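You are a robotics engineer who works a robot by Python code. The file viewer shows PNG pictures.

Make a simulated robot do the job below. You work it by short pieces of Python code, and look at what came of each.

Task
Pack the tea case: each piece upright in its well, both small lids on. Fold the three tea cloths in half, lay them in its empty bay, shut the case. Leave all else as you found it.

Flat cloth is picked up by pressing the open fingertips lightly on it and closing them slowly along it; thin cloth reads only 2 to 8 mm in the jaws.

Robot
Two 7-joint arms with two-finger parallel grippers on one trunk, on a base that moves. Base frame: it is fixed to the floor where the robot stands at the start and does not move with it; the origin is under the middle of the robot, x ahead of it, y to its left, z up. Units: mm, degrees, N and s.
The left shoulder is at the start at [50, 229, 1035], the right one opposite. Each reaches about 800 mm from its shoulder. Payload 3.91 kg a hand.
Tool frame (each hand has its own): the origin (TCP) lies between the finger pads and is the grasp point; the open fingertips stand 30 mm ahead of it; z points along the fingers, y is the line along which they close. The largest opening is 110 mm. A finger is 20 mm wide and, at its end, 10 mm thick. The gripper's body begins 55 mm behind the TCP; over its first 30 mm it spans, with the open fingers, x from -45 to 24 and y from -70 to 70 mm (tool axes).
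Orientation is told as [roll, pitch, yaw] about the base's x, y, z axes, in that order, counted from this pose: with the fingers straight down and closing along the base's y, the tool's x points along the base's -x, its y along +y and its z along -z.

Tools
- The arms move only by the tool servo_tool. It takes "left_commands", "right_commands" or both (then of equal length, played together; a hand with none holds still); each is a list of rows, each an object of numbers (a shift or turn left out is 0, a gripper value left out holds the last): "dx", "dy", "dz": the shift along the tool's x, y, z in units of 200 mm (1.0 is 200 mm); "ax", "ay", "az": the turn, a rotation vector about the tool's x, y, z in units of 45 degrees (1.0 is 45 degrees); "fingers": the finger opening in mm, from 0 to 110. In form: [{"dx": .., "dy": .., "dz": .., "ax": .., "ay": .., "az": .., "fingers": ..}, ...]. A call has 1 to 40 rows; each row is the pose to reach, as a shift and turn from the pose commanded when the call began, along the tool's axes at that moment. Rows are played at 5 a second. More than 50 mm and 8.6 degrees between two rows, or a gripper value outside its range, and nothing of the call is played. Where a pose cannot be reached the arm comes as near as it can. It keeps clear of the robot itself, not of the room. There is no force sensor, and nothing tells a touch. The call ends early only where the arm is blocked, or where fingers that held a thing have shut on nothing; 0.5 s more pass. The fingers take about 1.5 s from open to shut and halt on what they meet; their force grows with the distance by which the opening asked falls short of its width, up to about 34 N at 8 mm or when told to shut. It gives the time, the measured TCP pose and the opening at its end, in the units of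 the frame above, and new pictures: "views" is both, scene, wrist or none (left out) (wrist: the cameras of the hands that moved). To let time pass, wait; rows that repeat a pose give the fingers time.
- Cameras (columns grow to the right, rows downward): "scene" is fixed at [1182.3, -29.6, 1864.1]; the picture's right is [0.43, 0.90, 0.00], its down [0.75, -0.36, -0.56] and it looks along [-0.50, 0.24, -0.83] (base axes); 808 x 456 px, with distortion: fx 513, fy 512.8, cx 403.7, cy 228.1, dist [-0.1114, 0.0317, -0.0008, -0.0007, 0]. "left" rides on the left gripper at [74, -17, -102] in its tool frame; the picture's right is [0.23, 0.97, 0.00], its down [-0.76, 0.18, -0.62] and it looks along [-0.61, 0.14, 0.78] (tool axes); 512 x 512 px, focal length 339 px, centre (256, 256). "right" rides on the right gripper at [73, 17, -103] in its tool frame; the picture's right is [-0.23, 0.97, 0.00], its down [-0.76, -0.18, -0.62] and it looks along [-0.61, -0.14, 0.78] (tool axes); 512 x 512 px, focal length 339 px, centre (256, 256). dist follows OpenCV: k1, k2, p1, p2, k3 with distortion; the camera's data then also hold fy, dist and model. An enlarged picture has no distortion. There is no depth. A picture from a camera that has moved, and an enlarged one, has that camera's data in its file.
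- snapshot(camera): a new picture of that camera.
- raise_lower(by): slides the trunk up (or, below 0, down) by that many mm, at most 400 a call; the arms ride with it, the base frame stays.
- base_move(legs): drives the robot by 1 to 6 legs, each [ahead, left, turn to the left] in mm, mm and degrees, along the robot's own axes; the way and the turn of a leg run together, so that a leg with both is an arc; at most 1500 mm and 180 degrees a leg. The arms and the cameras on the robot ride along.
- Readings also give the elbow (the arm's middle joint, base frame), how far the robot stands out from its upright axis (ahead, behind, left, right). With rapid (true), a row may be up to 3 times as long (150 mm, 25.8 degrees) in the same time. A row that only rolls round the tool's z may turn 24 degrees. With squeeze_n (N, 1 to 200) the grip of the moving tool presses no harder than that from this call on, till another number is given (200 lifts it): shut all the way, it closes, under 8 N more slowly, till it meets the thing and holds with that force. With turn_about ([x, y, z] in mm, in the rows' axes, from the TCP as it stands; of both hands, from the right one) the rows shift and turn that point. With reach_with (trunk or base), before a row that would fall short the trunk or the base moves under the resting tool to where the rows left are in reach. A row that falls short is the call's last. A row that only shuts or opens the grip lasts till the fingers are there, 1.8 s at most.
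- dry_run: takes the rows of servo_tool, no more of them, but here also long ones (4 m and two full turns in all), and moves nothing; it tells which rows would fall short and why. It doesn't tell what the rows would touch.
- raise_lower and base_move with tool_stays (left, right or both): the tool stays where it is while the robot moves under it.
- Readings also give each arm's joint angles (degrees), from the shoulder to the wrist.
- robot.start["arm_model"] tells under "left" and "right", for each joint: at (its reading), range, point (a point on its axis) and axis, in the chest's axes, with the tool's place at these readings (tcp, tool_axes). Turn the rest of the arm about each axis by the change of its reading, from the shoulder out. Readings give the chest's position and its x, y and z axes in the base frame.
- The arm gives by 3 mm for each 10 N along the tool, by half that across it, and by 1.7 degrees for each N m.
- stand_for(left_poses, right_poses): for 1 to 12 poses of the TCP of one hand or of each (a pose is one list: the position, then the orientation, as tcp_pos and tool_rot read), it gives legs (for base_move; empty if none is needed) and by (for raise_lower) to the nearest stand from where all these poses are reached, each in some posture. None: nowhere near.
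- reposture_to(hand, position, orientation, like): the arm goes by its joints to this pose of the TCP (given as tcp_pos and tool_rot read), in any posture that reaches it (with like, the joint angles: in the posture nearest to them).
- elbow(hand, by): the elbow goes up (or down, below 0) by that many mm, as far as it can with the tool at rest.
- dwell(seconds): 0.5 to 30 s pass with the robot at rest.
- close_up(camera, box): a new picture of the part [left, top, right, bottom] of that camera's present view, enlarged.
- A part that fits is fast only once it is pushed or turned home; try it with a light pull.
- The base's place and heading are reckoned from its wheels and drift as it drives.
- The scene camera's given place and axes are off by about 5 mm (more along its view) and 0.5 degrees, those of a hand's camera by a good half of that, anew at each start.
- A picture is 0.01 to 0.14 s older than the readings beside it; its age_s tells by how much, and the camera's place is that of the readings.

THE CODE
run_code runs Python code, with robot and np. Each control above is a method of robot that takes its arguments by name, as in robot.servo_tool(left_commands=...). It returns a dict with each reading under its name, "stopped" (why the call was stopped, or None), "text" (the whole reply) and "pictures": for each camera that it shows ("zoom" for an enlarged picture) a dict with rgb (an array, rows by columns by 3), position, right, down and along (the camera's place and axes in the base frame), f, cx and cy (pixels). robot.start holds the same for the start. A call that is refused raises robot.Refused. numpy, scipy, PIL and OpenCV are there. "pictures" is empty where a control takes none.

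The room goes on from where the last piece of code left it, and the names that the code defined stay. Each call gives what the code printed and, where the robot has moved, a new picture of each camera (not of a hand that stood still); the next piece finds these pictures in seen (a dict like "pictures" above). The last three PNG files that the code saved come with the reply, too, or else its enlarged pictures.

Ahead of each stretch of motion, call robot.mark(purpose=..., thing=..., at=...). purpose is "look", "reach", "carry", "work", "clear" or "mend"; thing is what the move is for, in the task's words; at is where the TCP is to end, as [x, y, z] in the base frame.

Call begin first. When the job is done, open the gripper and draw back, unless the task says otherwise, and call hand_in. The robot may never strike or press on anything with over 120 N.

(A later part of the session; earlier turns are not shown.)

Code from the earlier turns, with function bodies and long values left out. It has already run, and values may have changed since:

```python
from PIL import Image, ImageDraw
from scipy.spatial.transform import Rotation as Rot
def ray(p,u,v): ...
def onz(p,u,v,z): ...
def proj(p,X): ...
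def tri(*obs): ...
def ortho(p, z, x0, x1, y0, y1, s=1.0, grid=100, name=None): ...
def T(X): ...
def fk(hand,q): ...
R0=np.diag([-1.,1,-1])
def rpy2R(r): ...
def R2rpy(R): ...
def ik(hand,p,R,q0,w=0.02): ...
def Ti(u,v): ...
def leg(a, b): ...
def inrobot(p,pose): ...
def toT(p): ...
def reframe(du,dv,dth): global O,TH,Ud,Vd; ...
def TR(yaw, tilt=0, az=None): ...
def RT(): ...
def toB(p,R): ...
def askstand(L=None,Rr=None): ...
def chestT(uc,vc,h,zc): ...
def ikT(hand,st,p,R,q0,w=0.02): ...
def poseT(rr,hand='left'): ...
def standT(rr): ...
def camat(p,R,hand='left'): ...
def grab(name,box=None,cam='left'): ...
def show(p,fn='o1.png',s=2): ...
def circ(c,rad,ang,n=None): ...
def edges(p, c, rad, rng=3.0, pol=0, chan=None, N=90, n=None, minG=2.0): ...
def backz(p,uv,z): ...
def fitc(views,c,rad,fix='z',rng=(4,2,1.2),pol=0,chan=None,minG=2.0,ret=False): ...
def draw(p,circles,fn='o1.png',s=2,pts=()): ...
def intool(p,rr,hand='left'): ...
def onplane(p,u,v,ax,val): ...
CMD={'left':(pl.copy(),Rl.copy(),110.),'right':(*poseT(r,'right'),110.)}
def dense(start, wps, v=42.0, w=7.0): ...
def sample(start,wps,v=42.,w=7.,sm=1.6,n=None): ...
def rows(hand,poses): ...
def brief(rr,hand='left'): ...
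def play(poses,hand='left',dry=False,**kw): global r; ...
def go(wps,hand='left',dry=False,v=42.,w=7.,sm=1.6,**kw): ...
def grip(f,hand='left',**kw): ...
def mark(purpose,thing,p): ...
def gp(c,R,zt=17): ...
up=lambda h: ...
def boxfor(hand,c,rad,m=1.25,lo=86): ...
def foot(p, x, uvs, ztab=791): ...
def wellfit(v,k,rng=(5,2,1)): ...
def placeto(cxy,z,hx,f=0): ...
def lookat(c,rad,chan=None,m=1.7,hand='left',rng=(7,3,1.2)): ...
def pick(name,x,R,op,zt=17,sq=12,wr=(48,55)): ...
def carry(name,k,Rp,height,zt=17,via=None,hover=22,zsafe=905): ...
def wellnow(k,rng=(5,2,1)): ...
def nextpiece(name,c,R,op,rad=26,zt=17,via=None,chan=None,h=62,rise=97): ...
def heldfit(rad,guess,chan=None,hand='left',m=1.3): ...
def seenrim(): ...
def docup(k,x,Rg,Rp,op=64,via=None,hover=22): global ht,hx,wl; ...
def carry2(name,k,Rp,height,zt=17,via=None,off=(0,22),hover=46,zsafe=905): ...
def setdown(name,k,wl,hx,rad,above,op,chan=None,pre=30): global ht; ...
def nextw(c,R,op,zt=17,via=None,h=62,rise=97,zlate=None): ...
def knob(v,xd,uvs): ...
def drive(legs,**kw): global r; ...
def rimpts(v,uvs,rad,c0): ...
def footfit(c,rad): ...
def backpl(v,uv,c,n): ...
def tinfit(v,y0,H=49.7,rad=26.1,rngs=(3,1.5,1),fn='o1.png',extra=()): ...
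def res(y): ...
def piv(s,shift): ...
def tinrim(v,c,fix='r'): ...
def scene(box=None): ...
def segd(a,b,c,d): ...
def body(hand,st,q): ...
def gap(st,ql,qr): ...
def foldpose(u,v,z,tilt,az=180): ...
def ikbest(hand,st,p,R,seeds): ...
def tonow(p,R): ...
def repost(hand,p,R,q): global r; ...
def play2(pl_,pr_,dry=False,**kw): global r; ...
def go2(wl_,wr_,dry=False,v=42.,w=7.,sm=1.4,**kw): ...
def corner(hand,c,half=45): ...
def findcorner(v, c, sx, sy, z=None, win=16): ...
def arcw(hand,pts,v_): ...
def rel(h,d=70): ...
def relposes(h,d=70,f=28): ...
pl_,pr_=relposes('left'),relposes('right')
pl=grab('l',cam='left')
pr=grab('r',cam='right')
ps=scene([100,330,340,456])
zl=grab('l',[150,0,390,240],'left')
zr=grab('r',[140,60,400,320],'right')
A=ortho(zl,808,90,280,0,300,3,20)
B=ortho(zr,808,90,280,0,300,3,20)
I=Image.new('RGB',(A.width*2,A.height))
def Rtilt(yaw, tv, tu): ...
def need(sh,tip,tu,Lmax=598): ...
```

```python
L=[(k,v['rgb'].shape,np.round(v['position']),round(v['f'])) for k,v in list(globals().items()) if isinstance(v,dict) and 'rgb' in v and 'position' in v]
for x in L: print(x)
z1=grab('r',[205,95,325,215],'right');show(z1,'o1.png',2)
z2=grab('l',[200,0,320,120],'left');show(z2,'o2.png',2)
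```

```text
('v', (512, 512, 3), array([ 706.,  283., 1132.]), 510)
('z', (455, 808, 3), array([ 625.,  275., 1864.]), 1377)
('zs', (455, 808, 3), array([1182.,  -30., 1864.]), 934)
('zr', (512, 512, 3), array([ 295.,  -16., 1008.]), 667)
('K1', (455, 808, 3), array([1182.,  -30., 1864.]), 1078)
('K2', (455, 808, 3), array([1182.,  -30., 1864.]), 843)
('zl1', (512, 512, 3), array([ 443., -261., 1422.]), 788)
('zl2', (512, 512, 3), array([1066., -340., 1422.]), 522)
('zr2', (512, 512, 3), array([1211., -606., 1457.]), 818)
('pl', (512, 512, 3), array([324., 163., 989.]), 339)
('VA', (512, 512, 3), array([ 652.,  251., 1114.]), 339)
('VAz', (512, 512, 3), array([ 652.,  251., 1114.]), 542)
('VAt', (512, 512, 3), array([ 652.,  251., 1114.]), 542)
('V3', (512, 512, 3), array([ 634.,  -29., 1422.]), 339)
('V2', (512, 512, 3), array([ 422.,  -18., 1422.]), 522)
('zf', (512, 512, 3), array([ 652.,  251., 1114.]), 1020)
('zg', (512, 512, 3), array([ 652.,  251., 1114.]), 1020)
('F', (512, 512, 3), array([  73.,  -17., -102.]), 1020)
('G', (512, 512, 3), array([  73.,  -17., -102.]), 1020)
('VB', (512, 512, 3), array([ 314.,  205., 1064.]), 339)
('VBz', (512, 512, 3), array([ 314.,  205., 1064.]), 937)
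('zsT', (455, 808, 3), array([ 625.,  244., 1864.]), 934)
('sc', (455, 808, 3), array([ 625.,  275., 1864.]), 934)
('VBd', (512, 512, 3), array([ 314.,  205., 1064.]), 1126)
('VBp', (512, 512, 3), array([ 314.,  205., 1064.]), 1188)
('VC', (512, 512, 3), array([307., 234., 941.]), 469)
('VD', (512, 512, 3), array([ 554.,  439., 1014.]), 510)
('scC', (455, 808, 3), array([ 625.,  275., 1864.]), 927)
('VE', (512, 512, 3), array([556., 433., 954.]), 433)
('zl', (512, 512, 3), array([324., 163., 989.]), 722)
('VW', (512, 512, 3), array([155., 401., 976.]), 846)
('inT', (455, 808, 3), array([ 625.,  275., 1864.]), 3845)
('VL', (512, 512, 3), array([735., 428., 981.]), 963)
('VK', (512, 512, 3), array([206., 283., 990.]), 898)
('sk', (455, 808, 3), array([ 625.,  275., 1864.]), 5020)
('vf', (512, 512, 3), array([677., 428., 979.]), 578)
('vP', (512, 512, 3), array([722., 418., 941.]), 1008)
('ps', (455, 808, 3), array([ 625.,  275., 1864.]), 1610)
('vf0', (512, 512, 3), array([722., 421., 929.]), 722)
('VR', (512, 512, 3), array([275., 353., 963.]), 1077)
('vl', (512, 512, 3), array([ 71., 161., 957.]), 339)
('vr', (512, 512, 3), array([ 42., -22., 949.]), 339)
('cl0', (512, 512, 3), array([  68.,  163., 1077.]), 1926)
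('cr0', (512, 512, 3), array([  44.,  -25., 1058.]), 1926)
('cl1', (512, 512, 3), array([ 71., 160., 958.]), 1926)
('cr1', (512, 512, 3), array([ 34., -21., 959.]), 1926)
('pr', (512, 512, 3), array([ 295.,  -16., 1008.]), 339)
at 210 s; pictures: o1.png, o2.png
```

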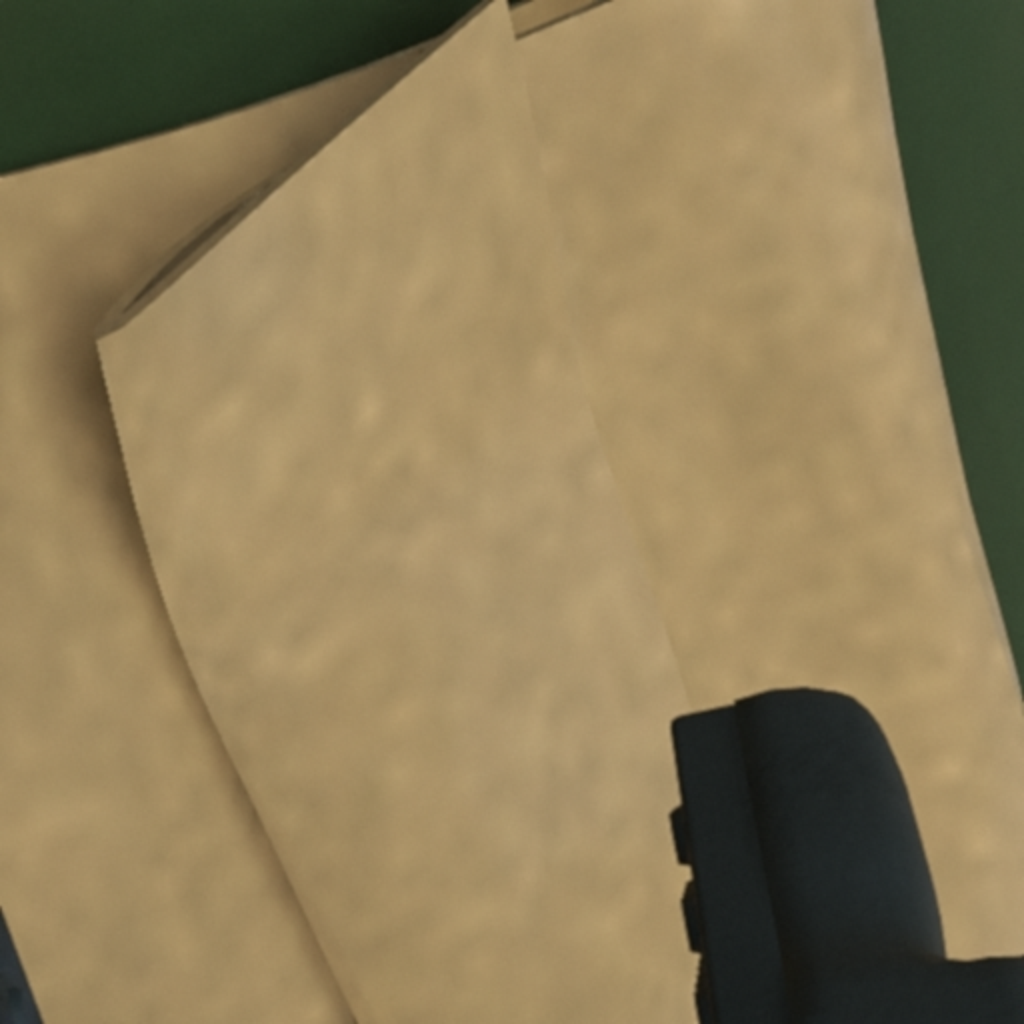

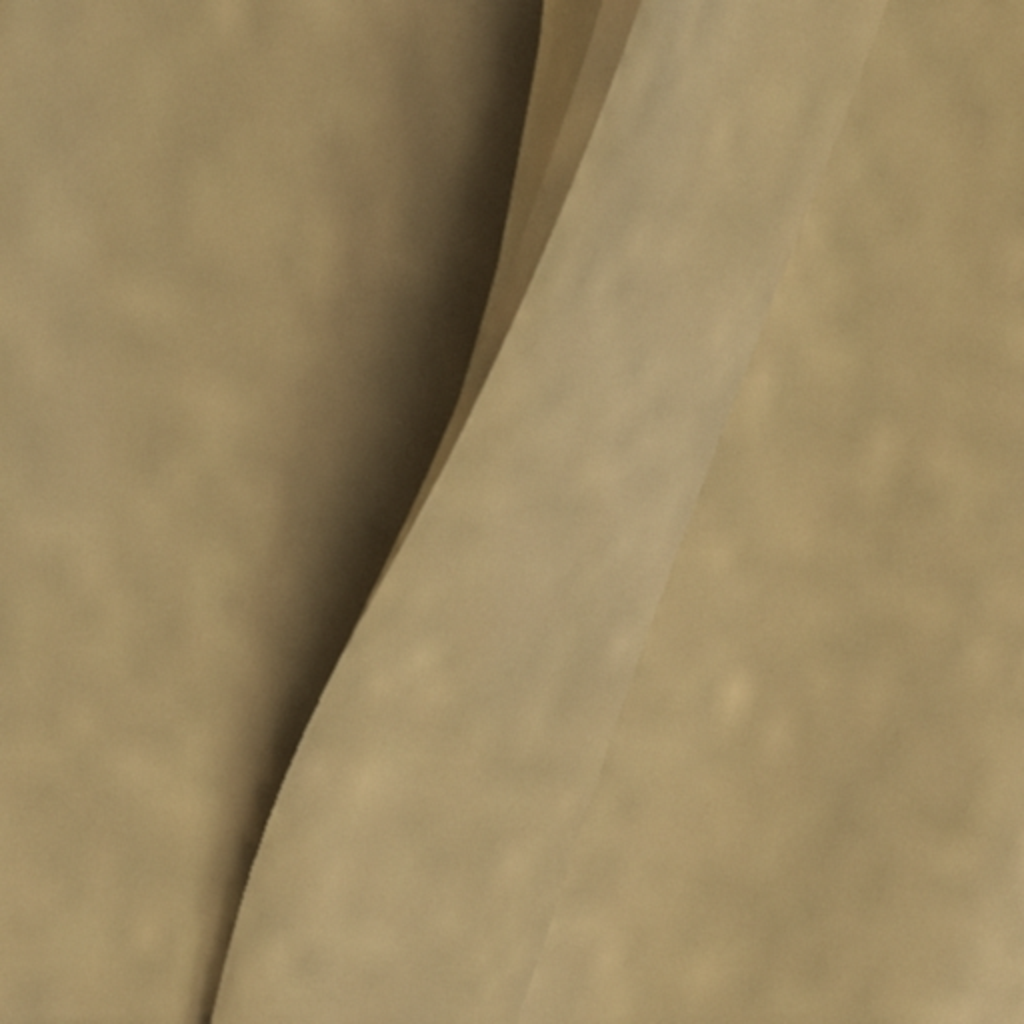

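```python
RV=TR(90)
wl_=[(np.array([148,248,872.]),RV,44)];wr_=[(np.array([150,62,872.]),RV,32)]
t=go2(wl_,wr_,dry=True)
if 'every row' in t:
    mark('mend','beige tea cloth',wl_[-1][0])
    go2(wl_,wr_)
    zl_0,zr_0=zl,zr
    hl=grab('l',[100,0,412,312],'left');hr=grab('r',[100,0,412,312],'right')
    show(hl,'o1.png',2);show(hr,'o2.png',2)
    A=ortho(hl,803,90,280,0,300,3,20);B=ortho(hr,803,90,280,0,300,3,20)
    I=Image.new('RGB',(A.width*2,A.height));I.paste(A,(0,0));I.paste(B,(A.width,0));I.save('o3.png')
```

```text
7 every row is in reach
t=211.7 left tcp [148.8 247.5 870.8] err [ 0.8 -0.5 -1.2] 0.4 w 44.2 q [ 72.  44. -80.  88.  77. -87.  83.] elb [-145.  192. 1083.] chest z 1154.6 
t=211.7 right tcp [150.9  62.5 871.4] err [ 0.9  0.5 -0.6] 0.2 w 31.9 q [  82.   -6.  -98.   84.  -98.   82. -129.] elb [ 368. -140. 1106.] chest z 1154.6
at 212 s; pictures: scene, right, left, o1.png, o2.png, o3.png
```

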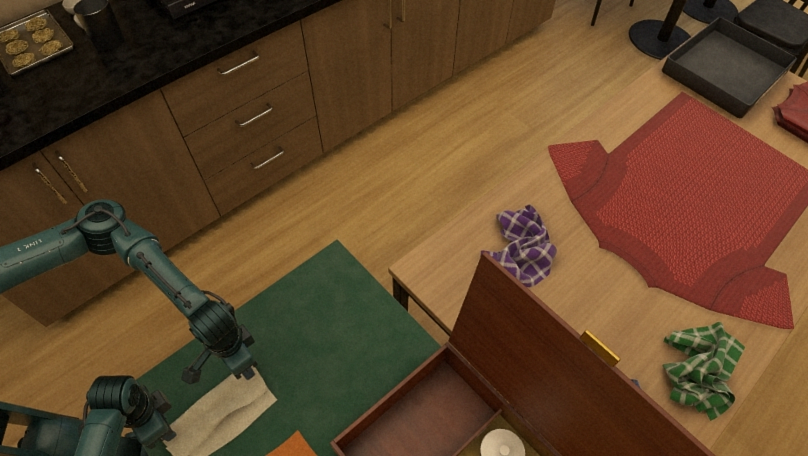

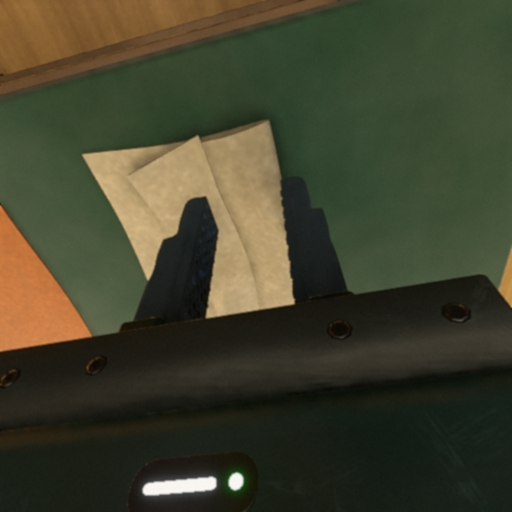

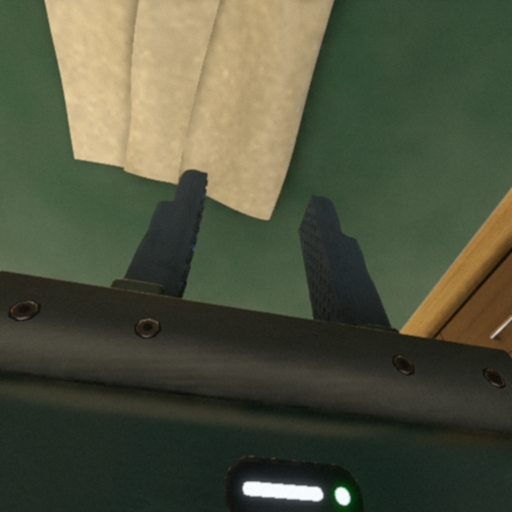

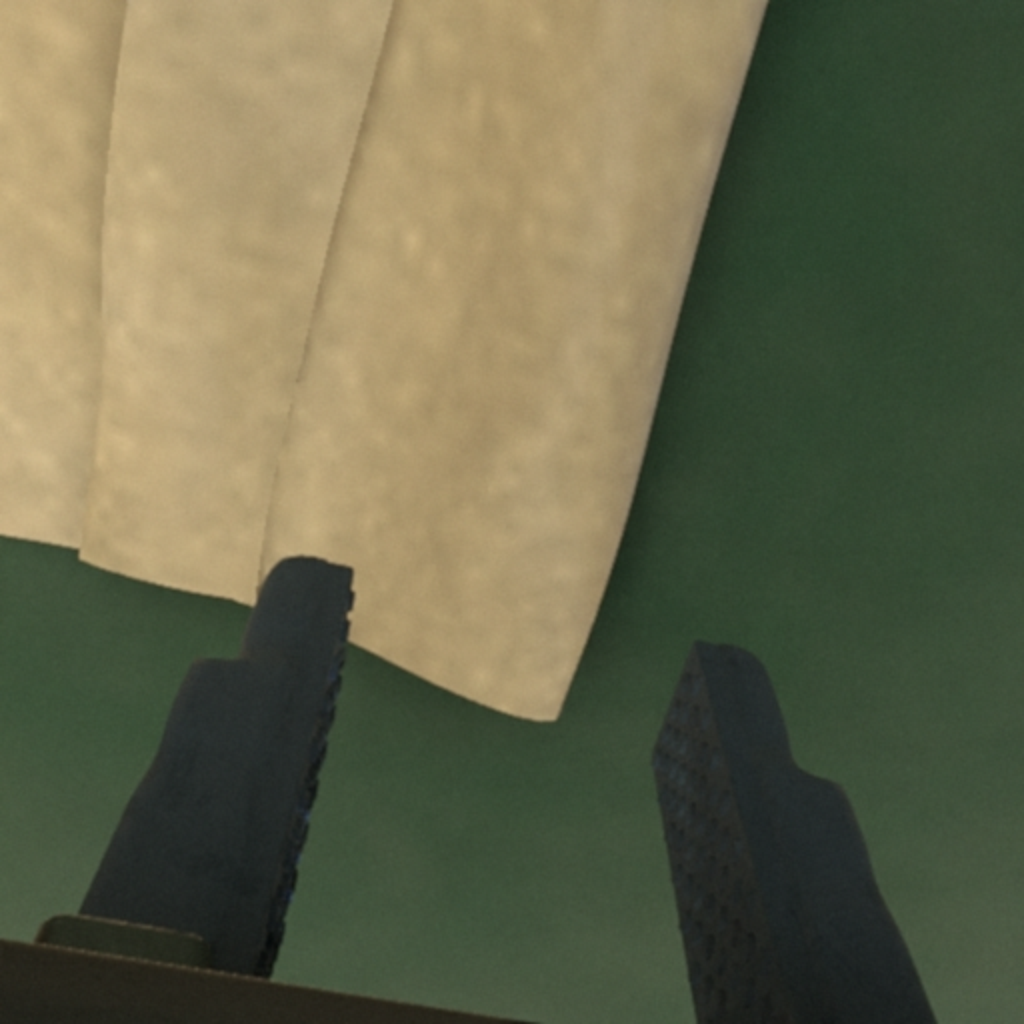

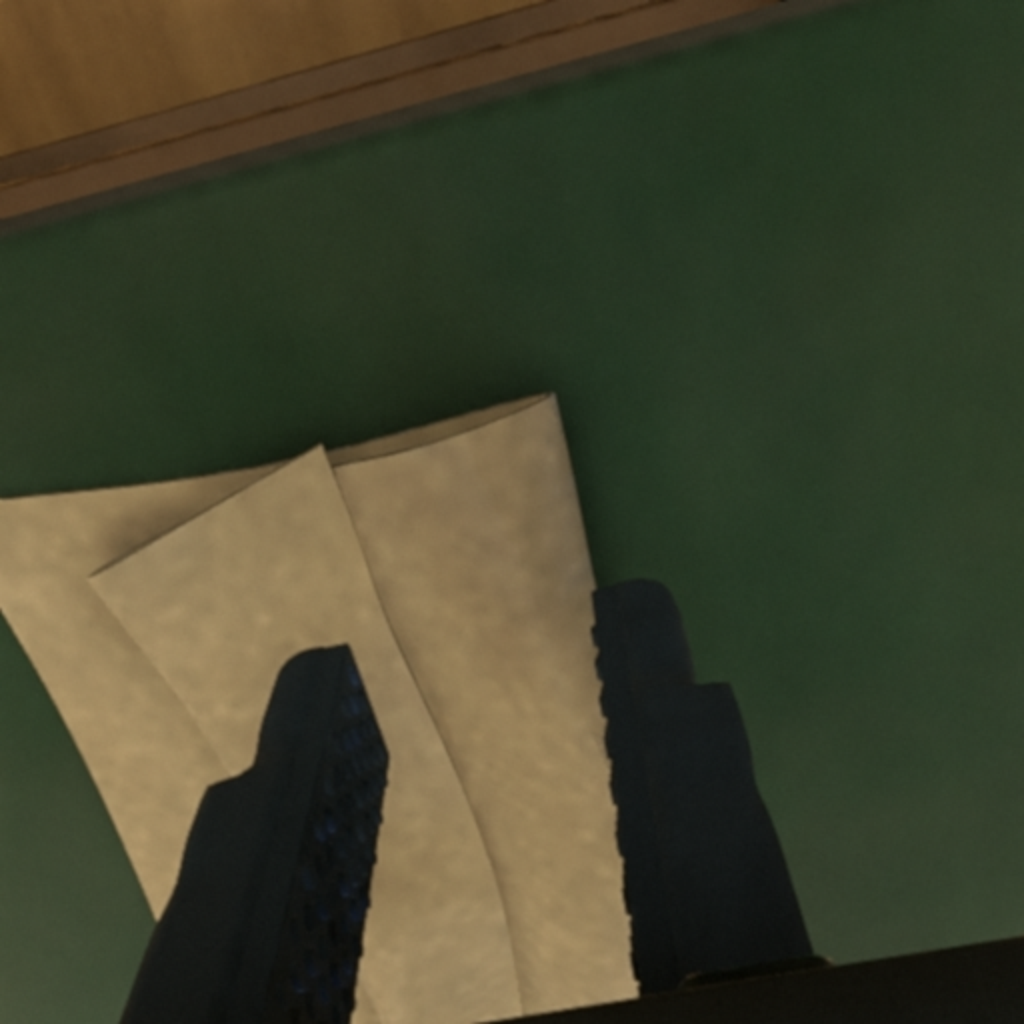

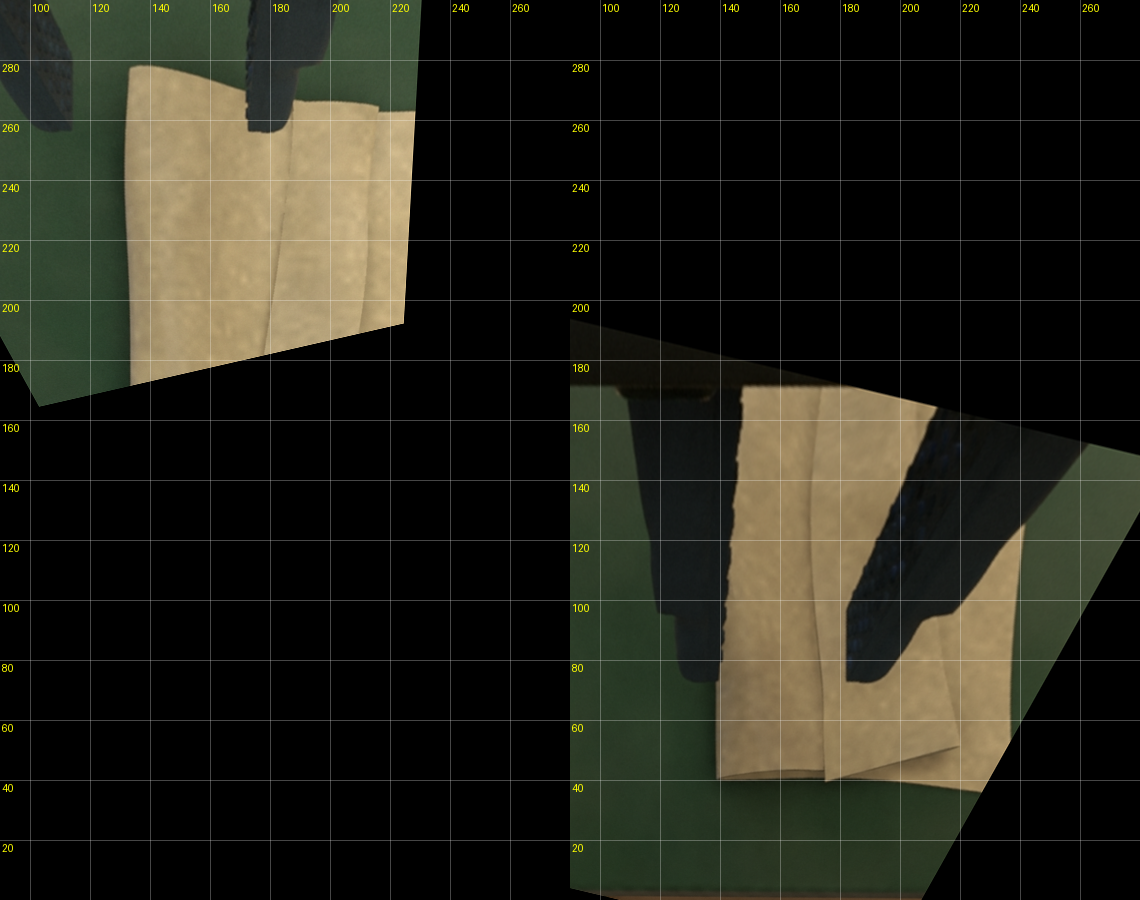

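```python
fr=grab('r',cam='right');fl=grab('l',cam='left')
for n,a,b in[('crease',(zr_0,649/2,75/2),(hr,554/2,394/2)),('flap',(zr_0,488/2,135/2),(hr,321/2,444/2)),('ridge',(zr_0,301/2,296/2),(hr,89/2,577/2)),('free',(zr_0,125/2,255/2),(fr,83,155)),
 ('Lcrease',(zl_0,672/2,750/2),(hl,556/2,720/2)),('Lridge',(zl_0,310/2,710/2),(hl,79/2,558/2)),('Lfree',(zl_0,107/2,713/2),(fl,75,158.5))]:
    print(n,tri(a,b))
ps=scene([150,340,310,456]);show(ps,'o1.png',1.5)
ortho(ps,803,80,280,0,300,3,20,'o2.png')
```

```text
crease (array([138.8,  40.4, 805.9]), [0.6, 0.6])
flap (array([173.9,  38.7, 807.8]), [0.5, 0.5])
ridge (array([215.3,  48.7, 811.8]), [0.5, 0.5])
free (array([236.9,  35.8, 802.7]), [0.3, 0.3])
Lcrease (array([136.6, 266. , 821.8]), [0.0, 0.0])
Lridge (array([211.7, 256.4, 817.8]), [0.1, 0.1])
Lfree (array([239. , 260.9, 807.1]), [0.3, 0.3])
at 212 s; pictures: o1.png, o2.png
```

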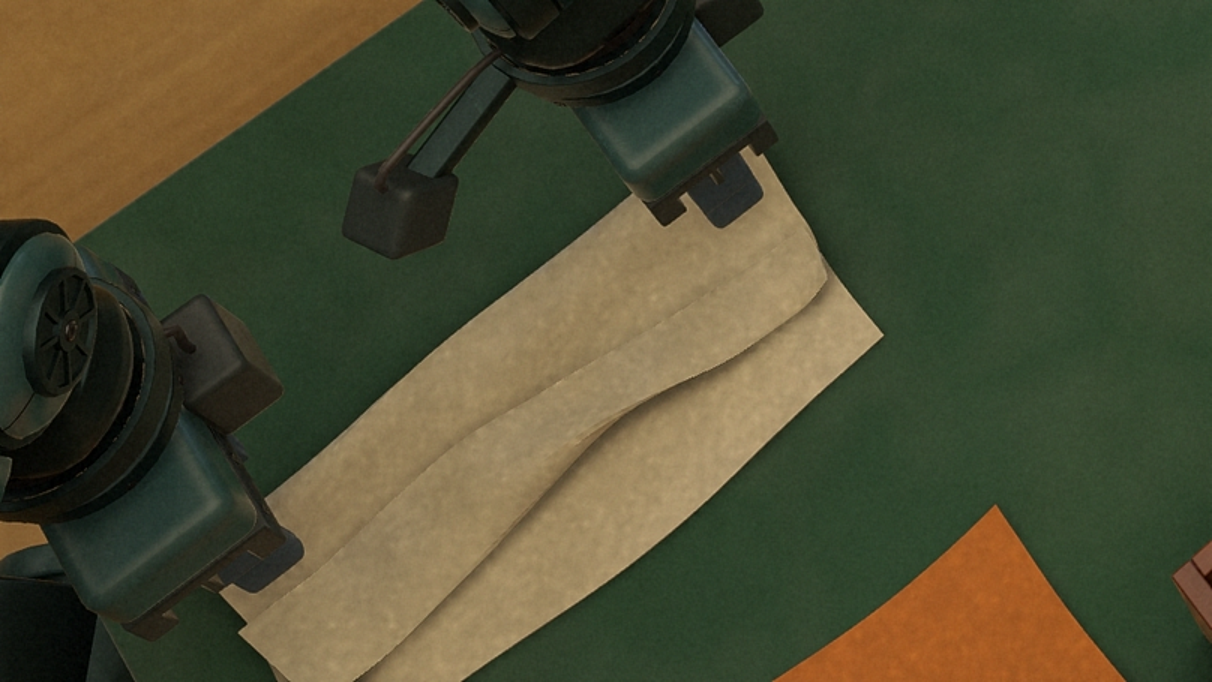

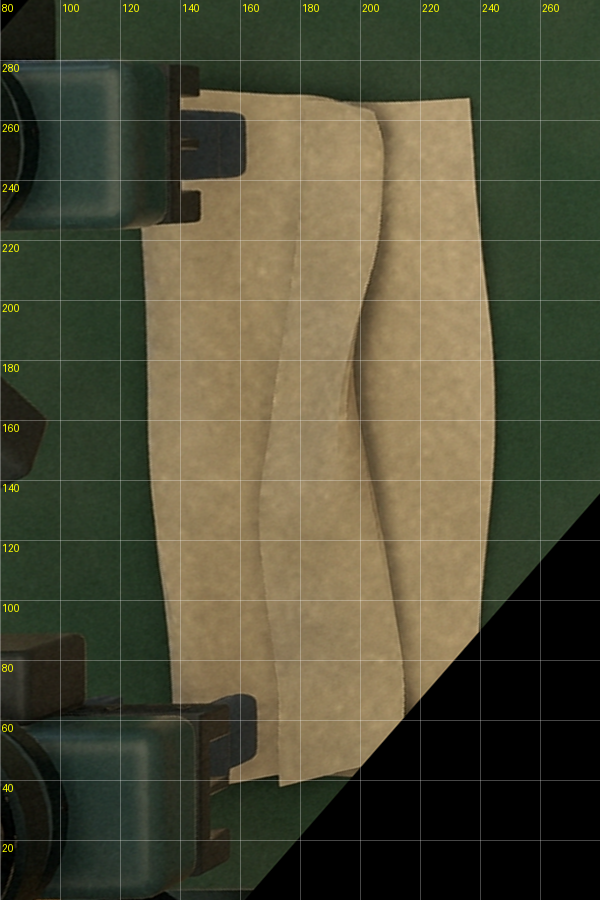

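```python
def tip(u,v,z,R=None):
    R=RV if R is None else R
    return np.array([u,v,z],float)-30*R[:,2]
wl_=[(tip(138,246,822),RV,36),(tip(138,246,807.5),RV,36,8)]
wr_=[(tip(157,60,822),RV,32),(tip(157,60,807.5),RV,32,8)]
mark('mend','beige tea cloth',wl_[-1][0])
go2(wl_,wr_,v=25)
a=grab('l',[170,110,370,310],'left');b=grab('r',[150,100,350,300],'right');show(a,'o1.png',1.5);show(b,'o2.png',1.5)
```

```text
t=213.1 left tcp [138.5 245.4 838.2] err [ 0.5 -0.6  0.7] 0.3 w 36.3 q [ 68.  44. -81.  87.  75. -83.  82.] elb [-153.  189. 1070.] chest z 1154.7 
t=213.1 right tcp [156.8  60.  837.3] err [-0.2 -0.  -0.2] 0.2 w 31.9 q [  78.   -5. -101.   82. -100.   79. -130.] elb [ 369. -144. 1089.] chest z 1154.7
at 213 s; pictures: scene, right, left, o1.png, o2.png
```

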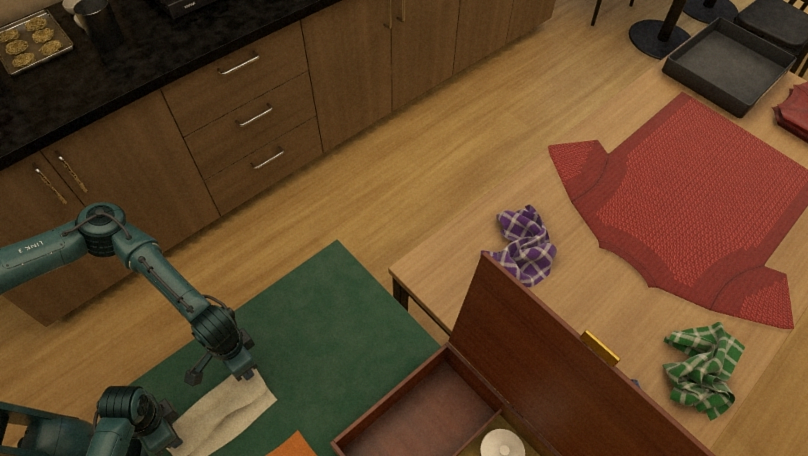

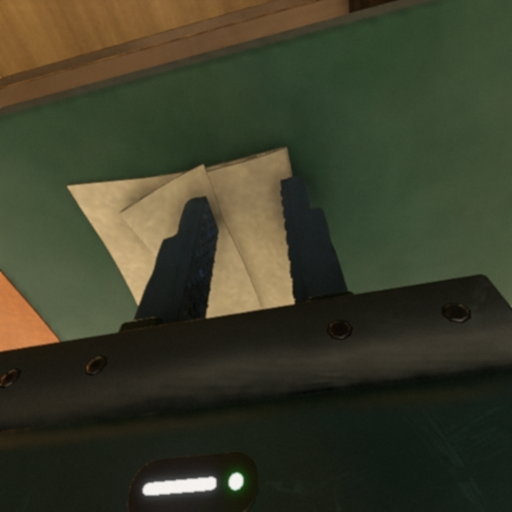

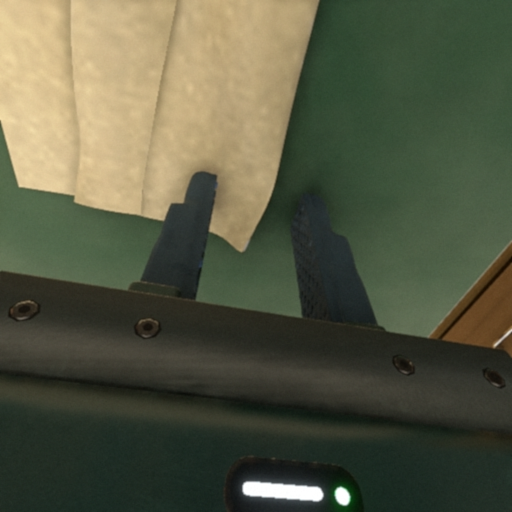

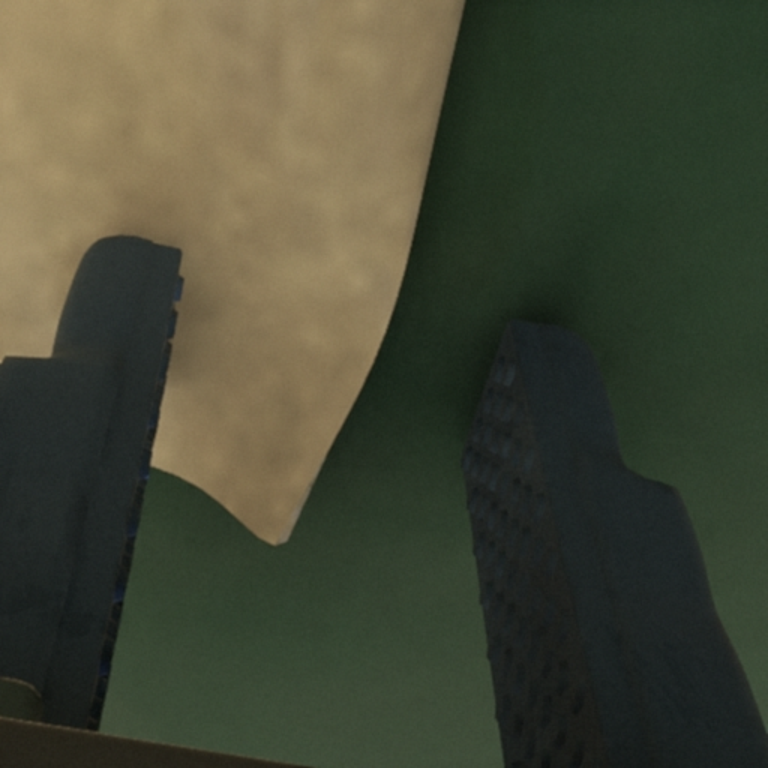

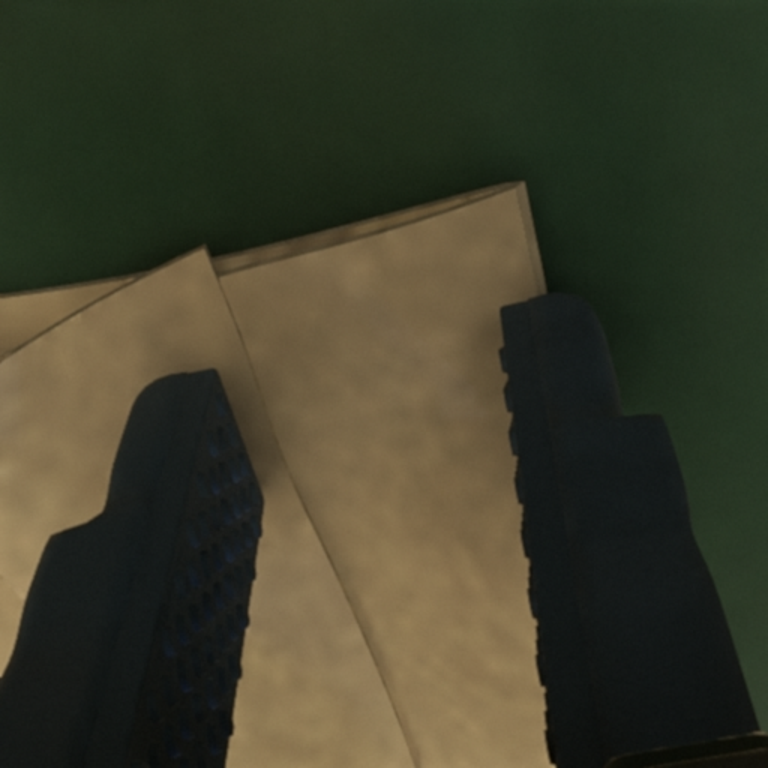

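```python
def closeposes(h,p,fs):
    R=CMD[h][1]
    return [(np.array(p,float),R,f) for f in fs]
pl_=closeposes('left',CMD['left'][0],[36,31,26,21,16,11,0])
pr_=closeposes('right',tip(155,60,805.8),[32,32,27,22,17,12,0])
play2(pl_,pr_)
a=grab('l',[170,110,370,310],'left');b=grab('r',[150,100,350,300],'right');show(a,'o1.png',1.5);show(b,'o2.png',1.5)
```

```text
t=220.8 left tcp [138.6 245.1 840.5] err [ 0.6 -0.9  3. ] 0.6 w 6.2 q [ 68.  44. -81.  88.  74. -83.  83.] elb [-153.  189. 1070.] chest z 1154.5 
t=220.8 right tcp [154.8  59.9 836.3] err [-0.2 -0.1  0.5] 0.3 w 0.0 q [  78.   -6. -101.   82. -100.   79. -130.] elb [ 367. -143. 1089.] chest z 1154.5
at 221 s; pictures: scene, right, left, o1.png, o2.png
```

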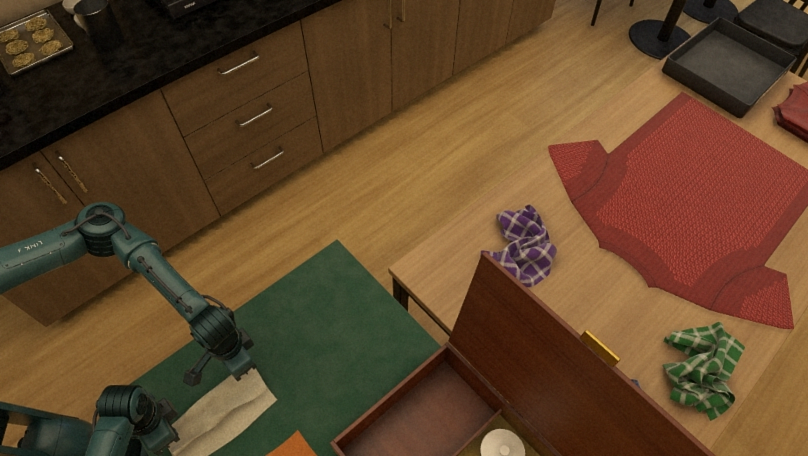

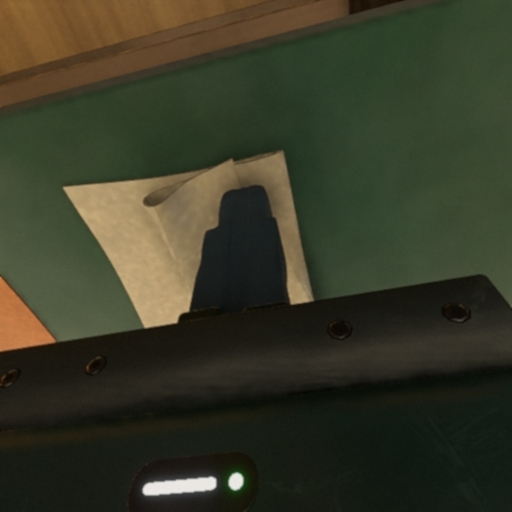

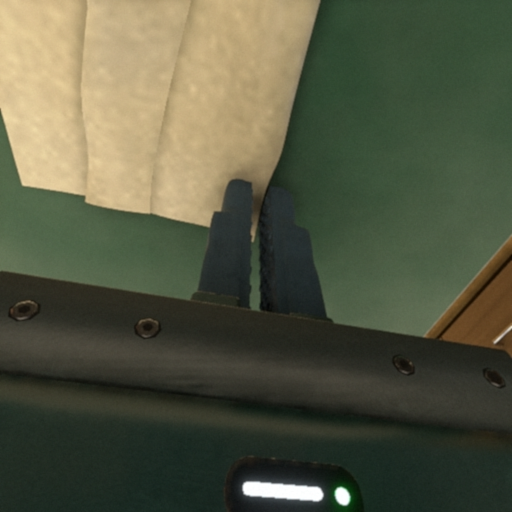

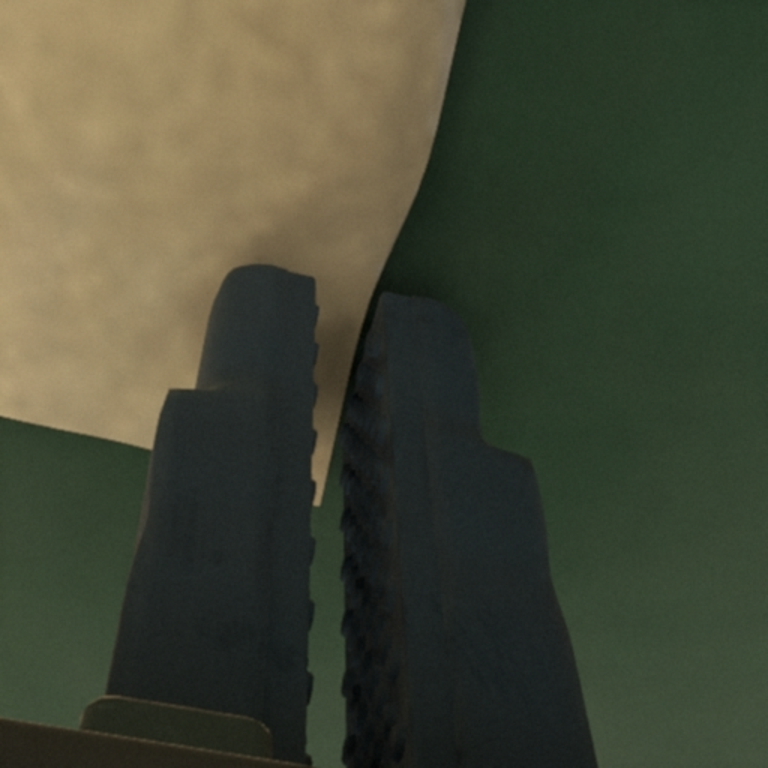

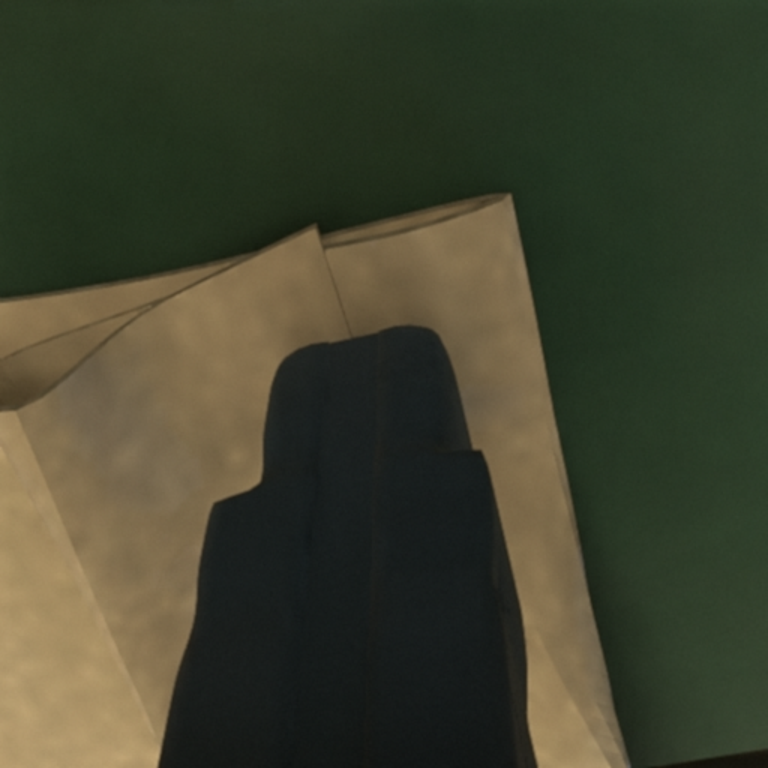

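```python
fs=[4,12,20,28,36,44,52,60,68,76,84,90,90]
cs=[155+f/2 for f in fs]
pr_=[(tip(c,60,805.6),RV,f) for c,f in zip(cs,fs)]
pl_=[(tip(138,246,812),RV,0)]*len(pr_)
mark('mend','beige tea cloth',pr_[-1][0])
play2(pl_,pr_)
a=grab('l',cam='left');b=grab('r',cam='right');show(a,'o1.png',1.5);show(b,'o2.png',2)
ps=scene([150,340,310,456]);show(ps,'o3.png',1.5)
```

```text
t=223.5 left tcp [139.3 245.5 843.4] err [ 1.3 -0.5  1.4] 0.6 w 3.6 q [ 69.  44. -82.  87.  75. -83.  83.] elb [-152.  190. 1075.] chest z 1156.0 
t=223.5 right tcp [200.   60.1 835.5] err [-0.   0.1 -0.1] 0.2 w 89.9 q [  79.    0. -101.   83. -100.   78. -135.] elb [ 393. -160. 1093.] chest z 1156.0
at 224 s; pictures: scene, right, left, o1.png, o2.png, o3.png
```

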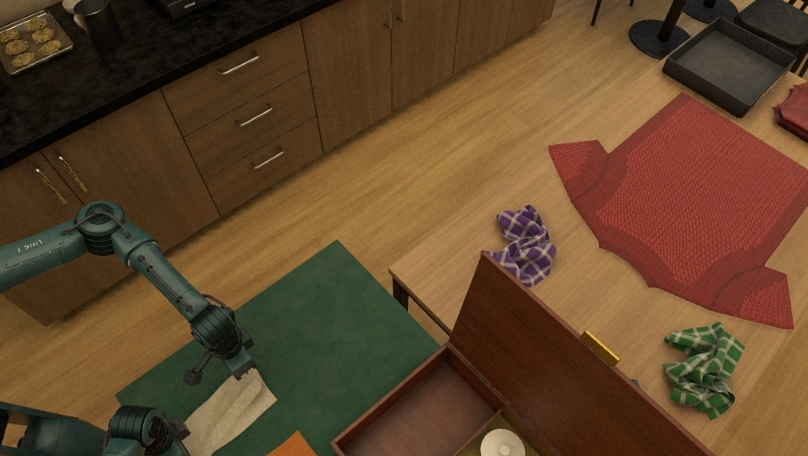

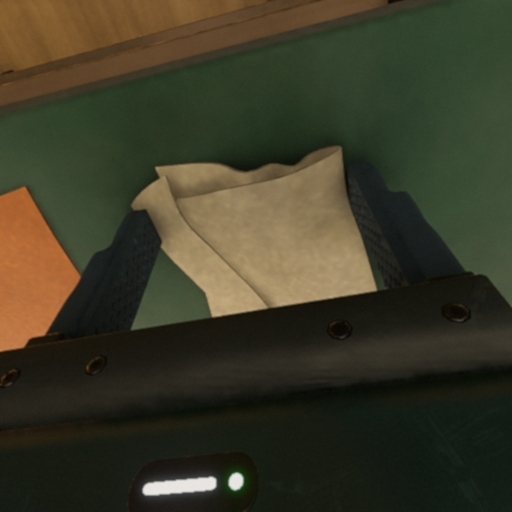

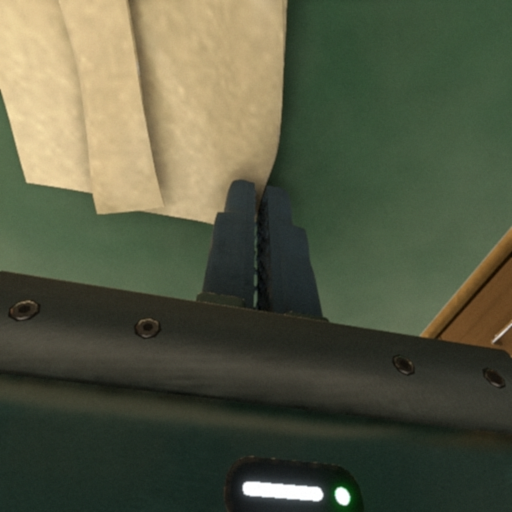

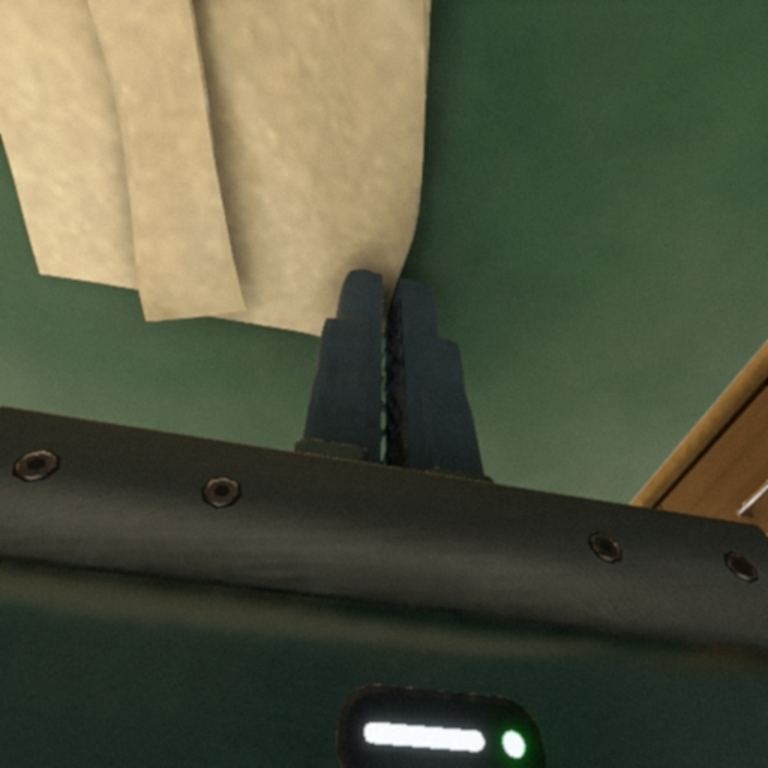

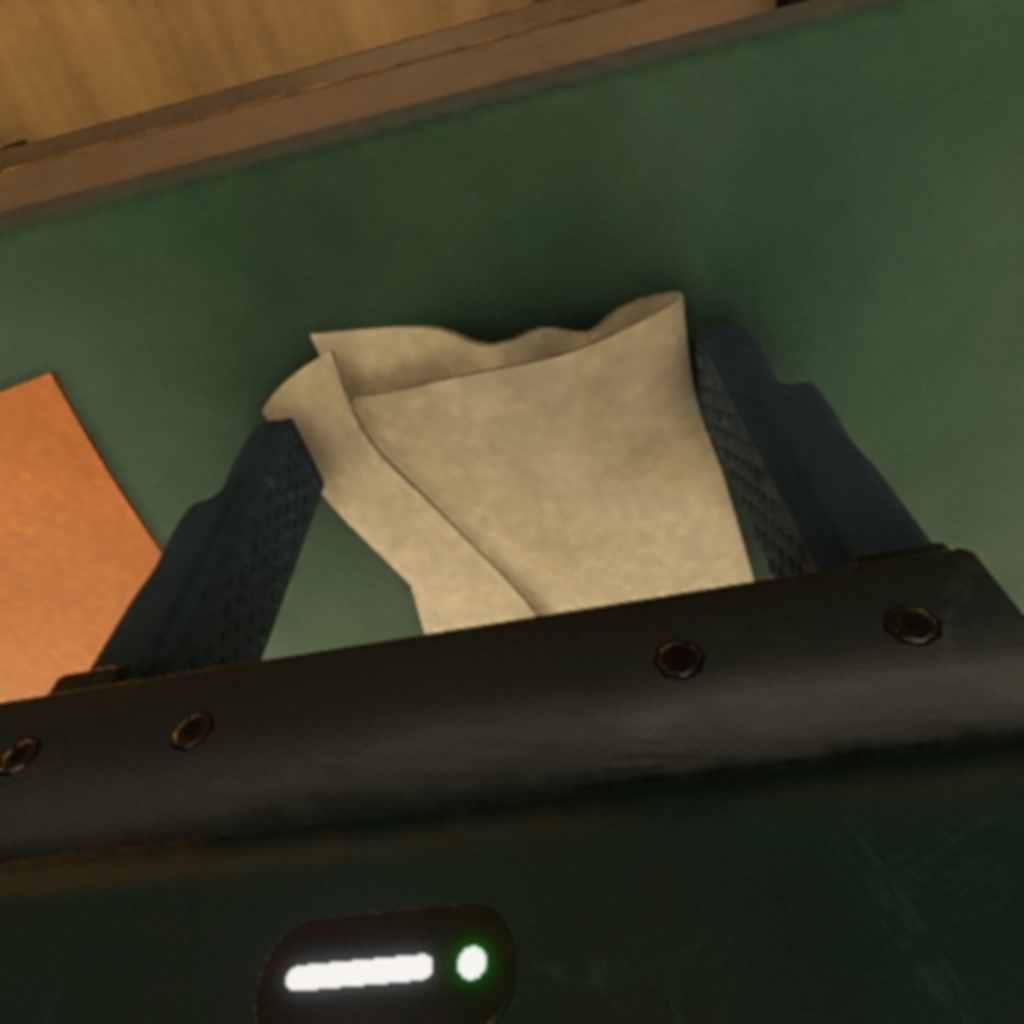

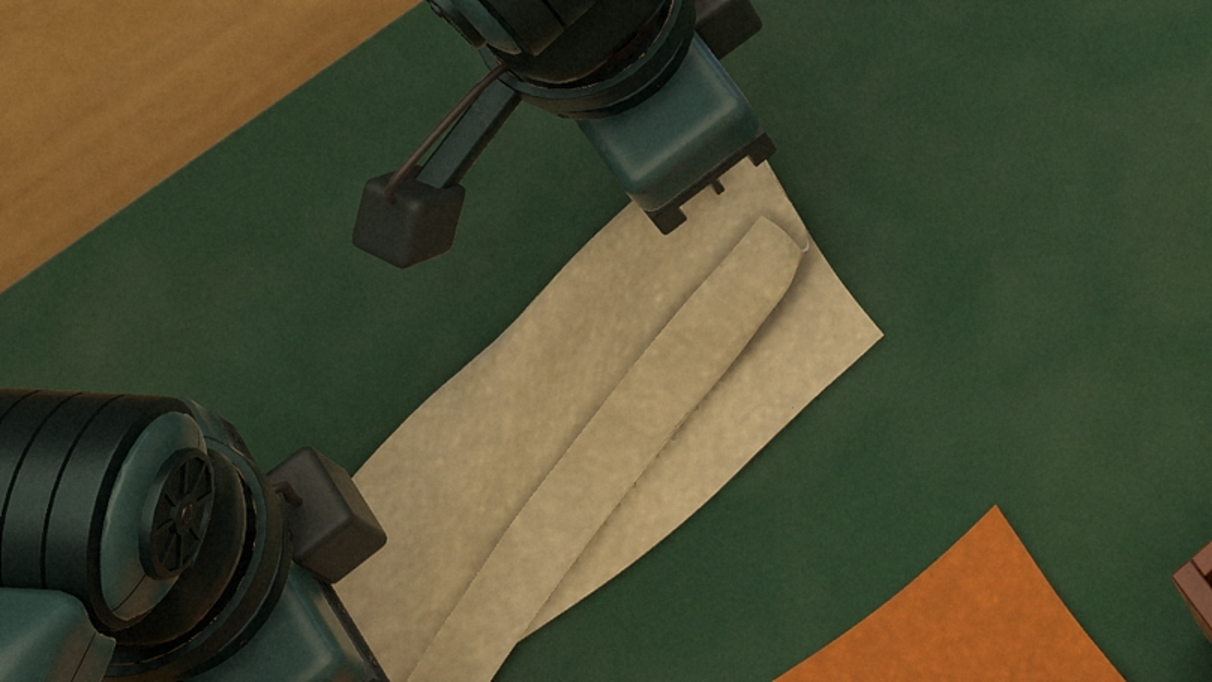

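```python
wr_=[(tip(200,60,826),RV,90,15),(tip(162,62,832),RV,60,25)]
mark('mend','beige tea cloth',wr_[-1][0])
go(wr_,'right',sm=1.0)
b2=grab('r',cam='right');show(b2,'o1.png',2)
b2z=grab('r',[100,90,340,330],'right');show(b2z,'o2.png',2)
ortho(b2,808,90,280,0,200,4,20,'o3.png')
```

```text
t=224.8 right tcp [162.   62.1 862. ] err [-0.   0.1  0. ] 0.3 w 59.9 q [  81.   -4. -100.   84.  -98.   80. -131.] elb [ 374. -144. 1105.] chest z 1156.0
at 225 s; pictures: scene, right, o1.png, o2.png, o3.png
```

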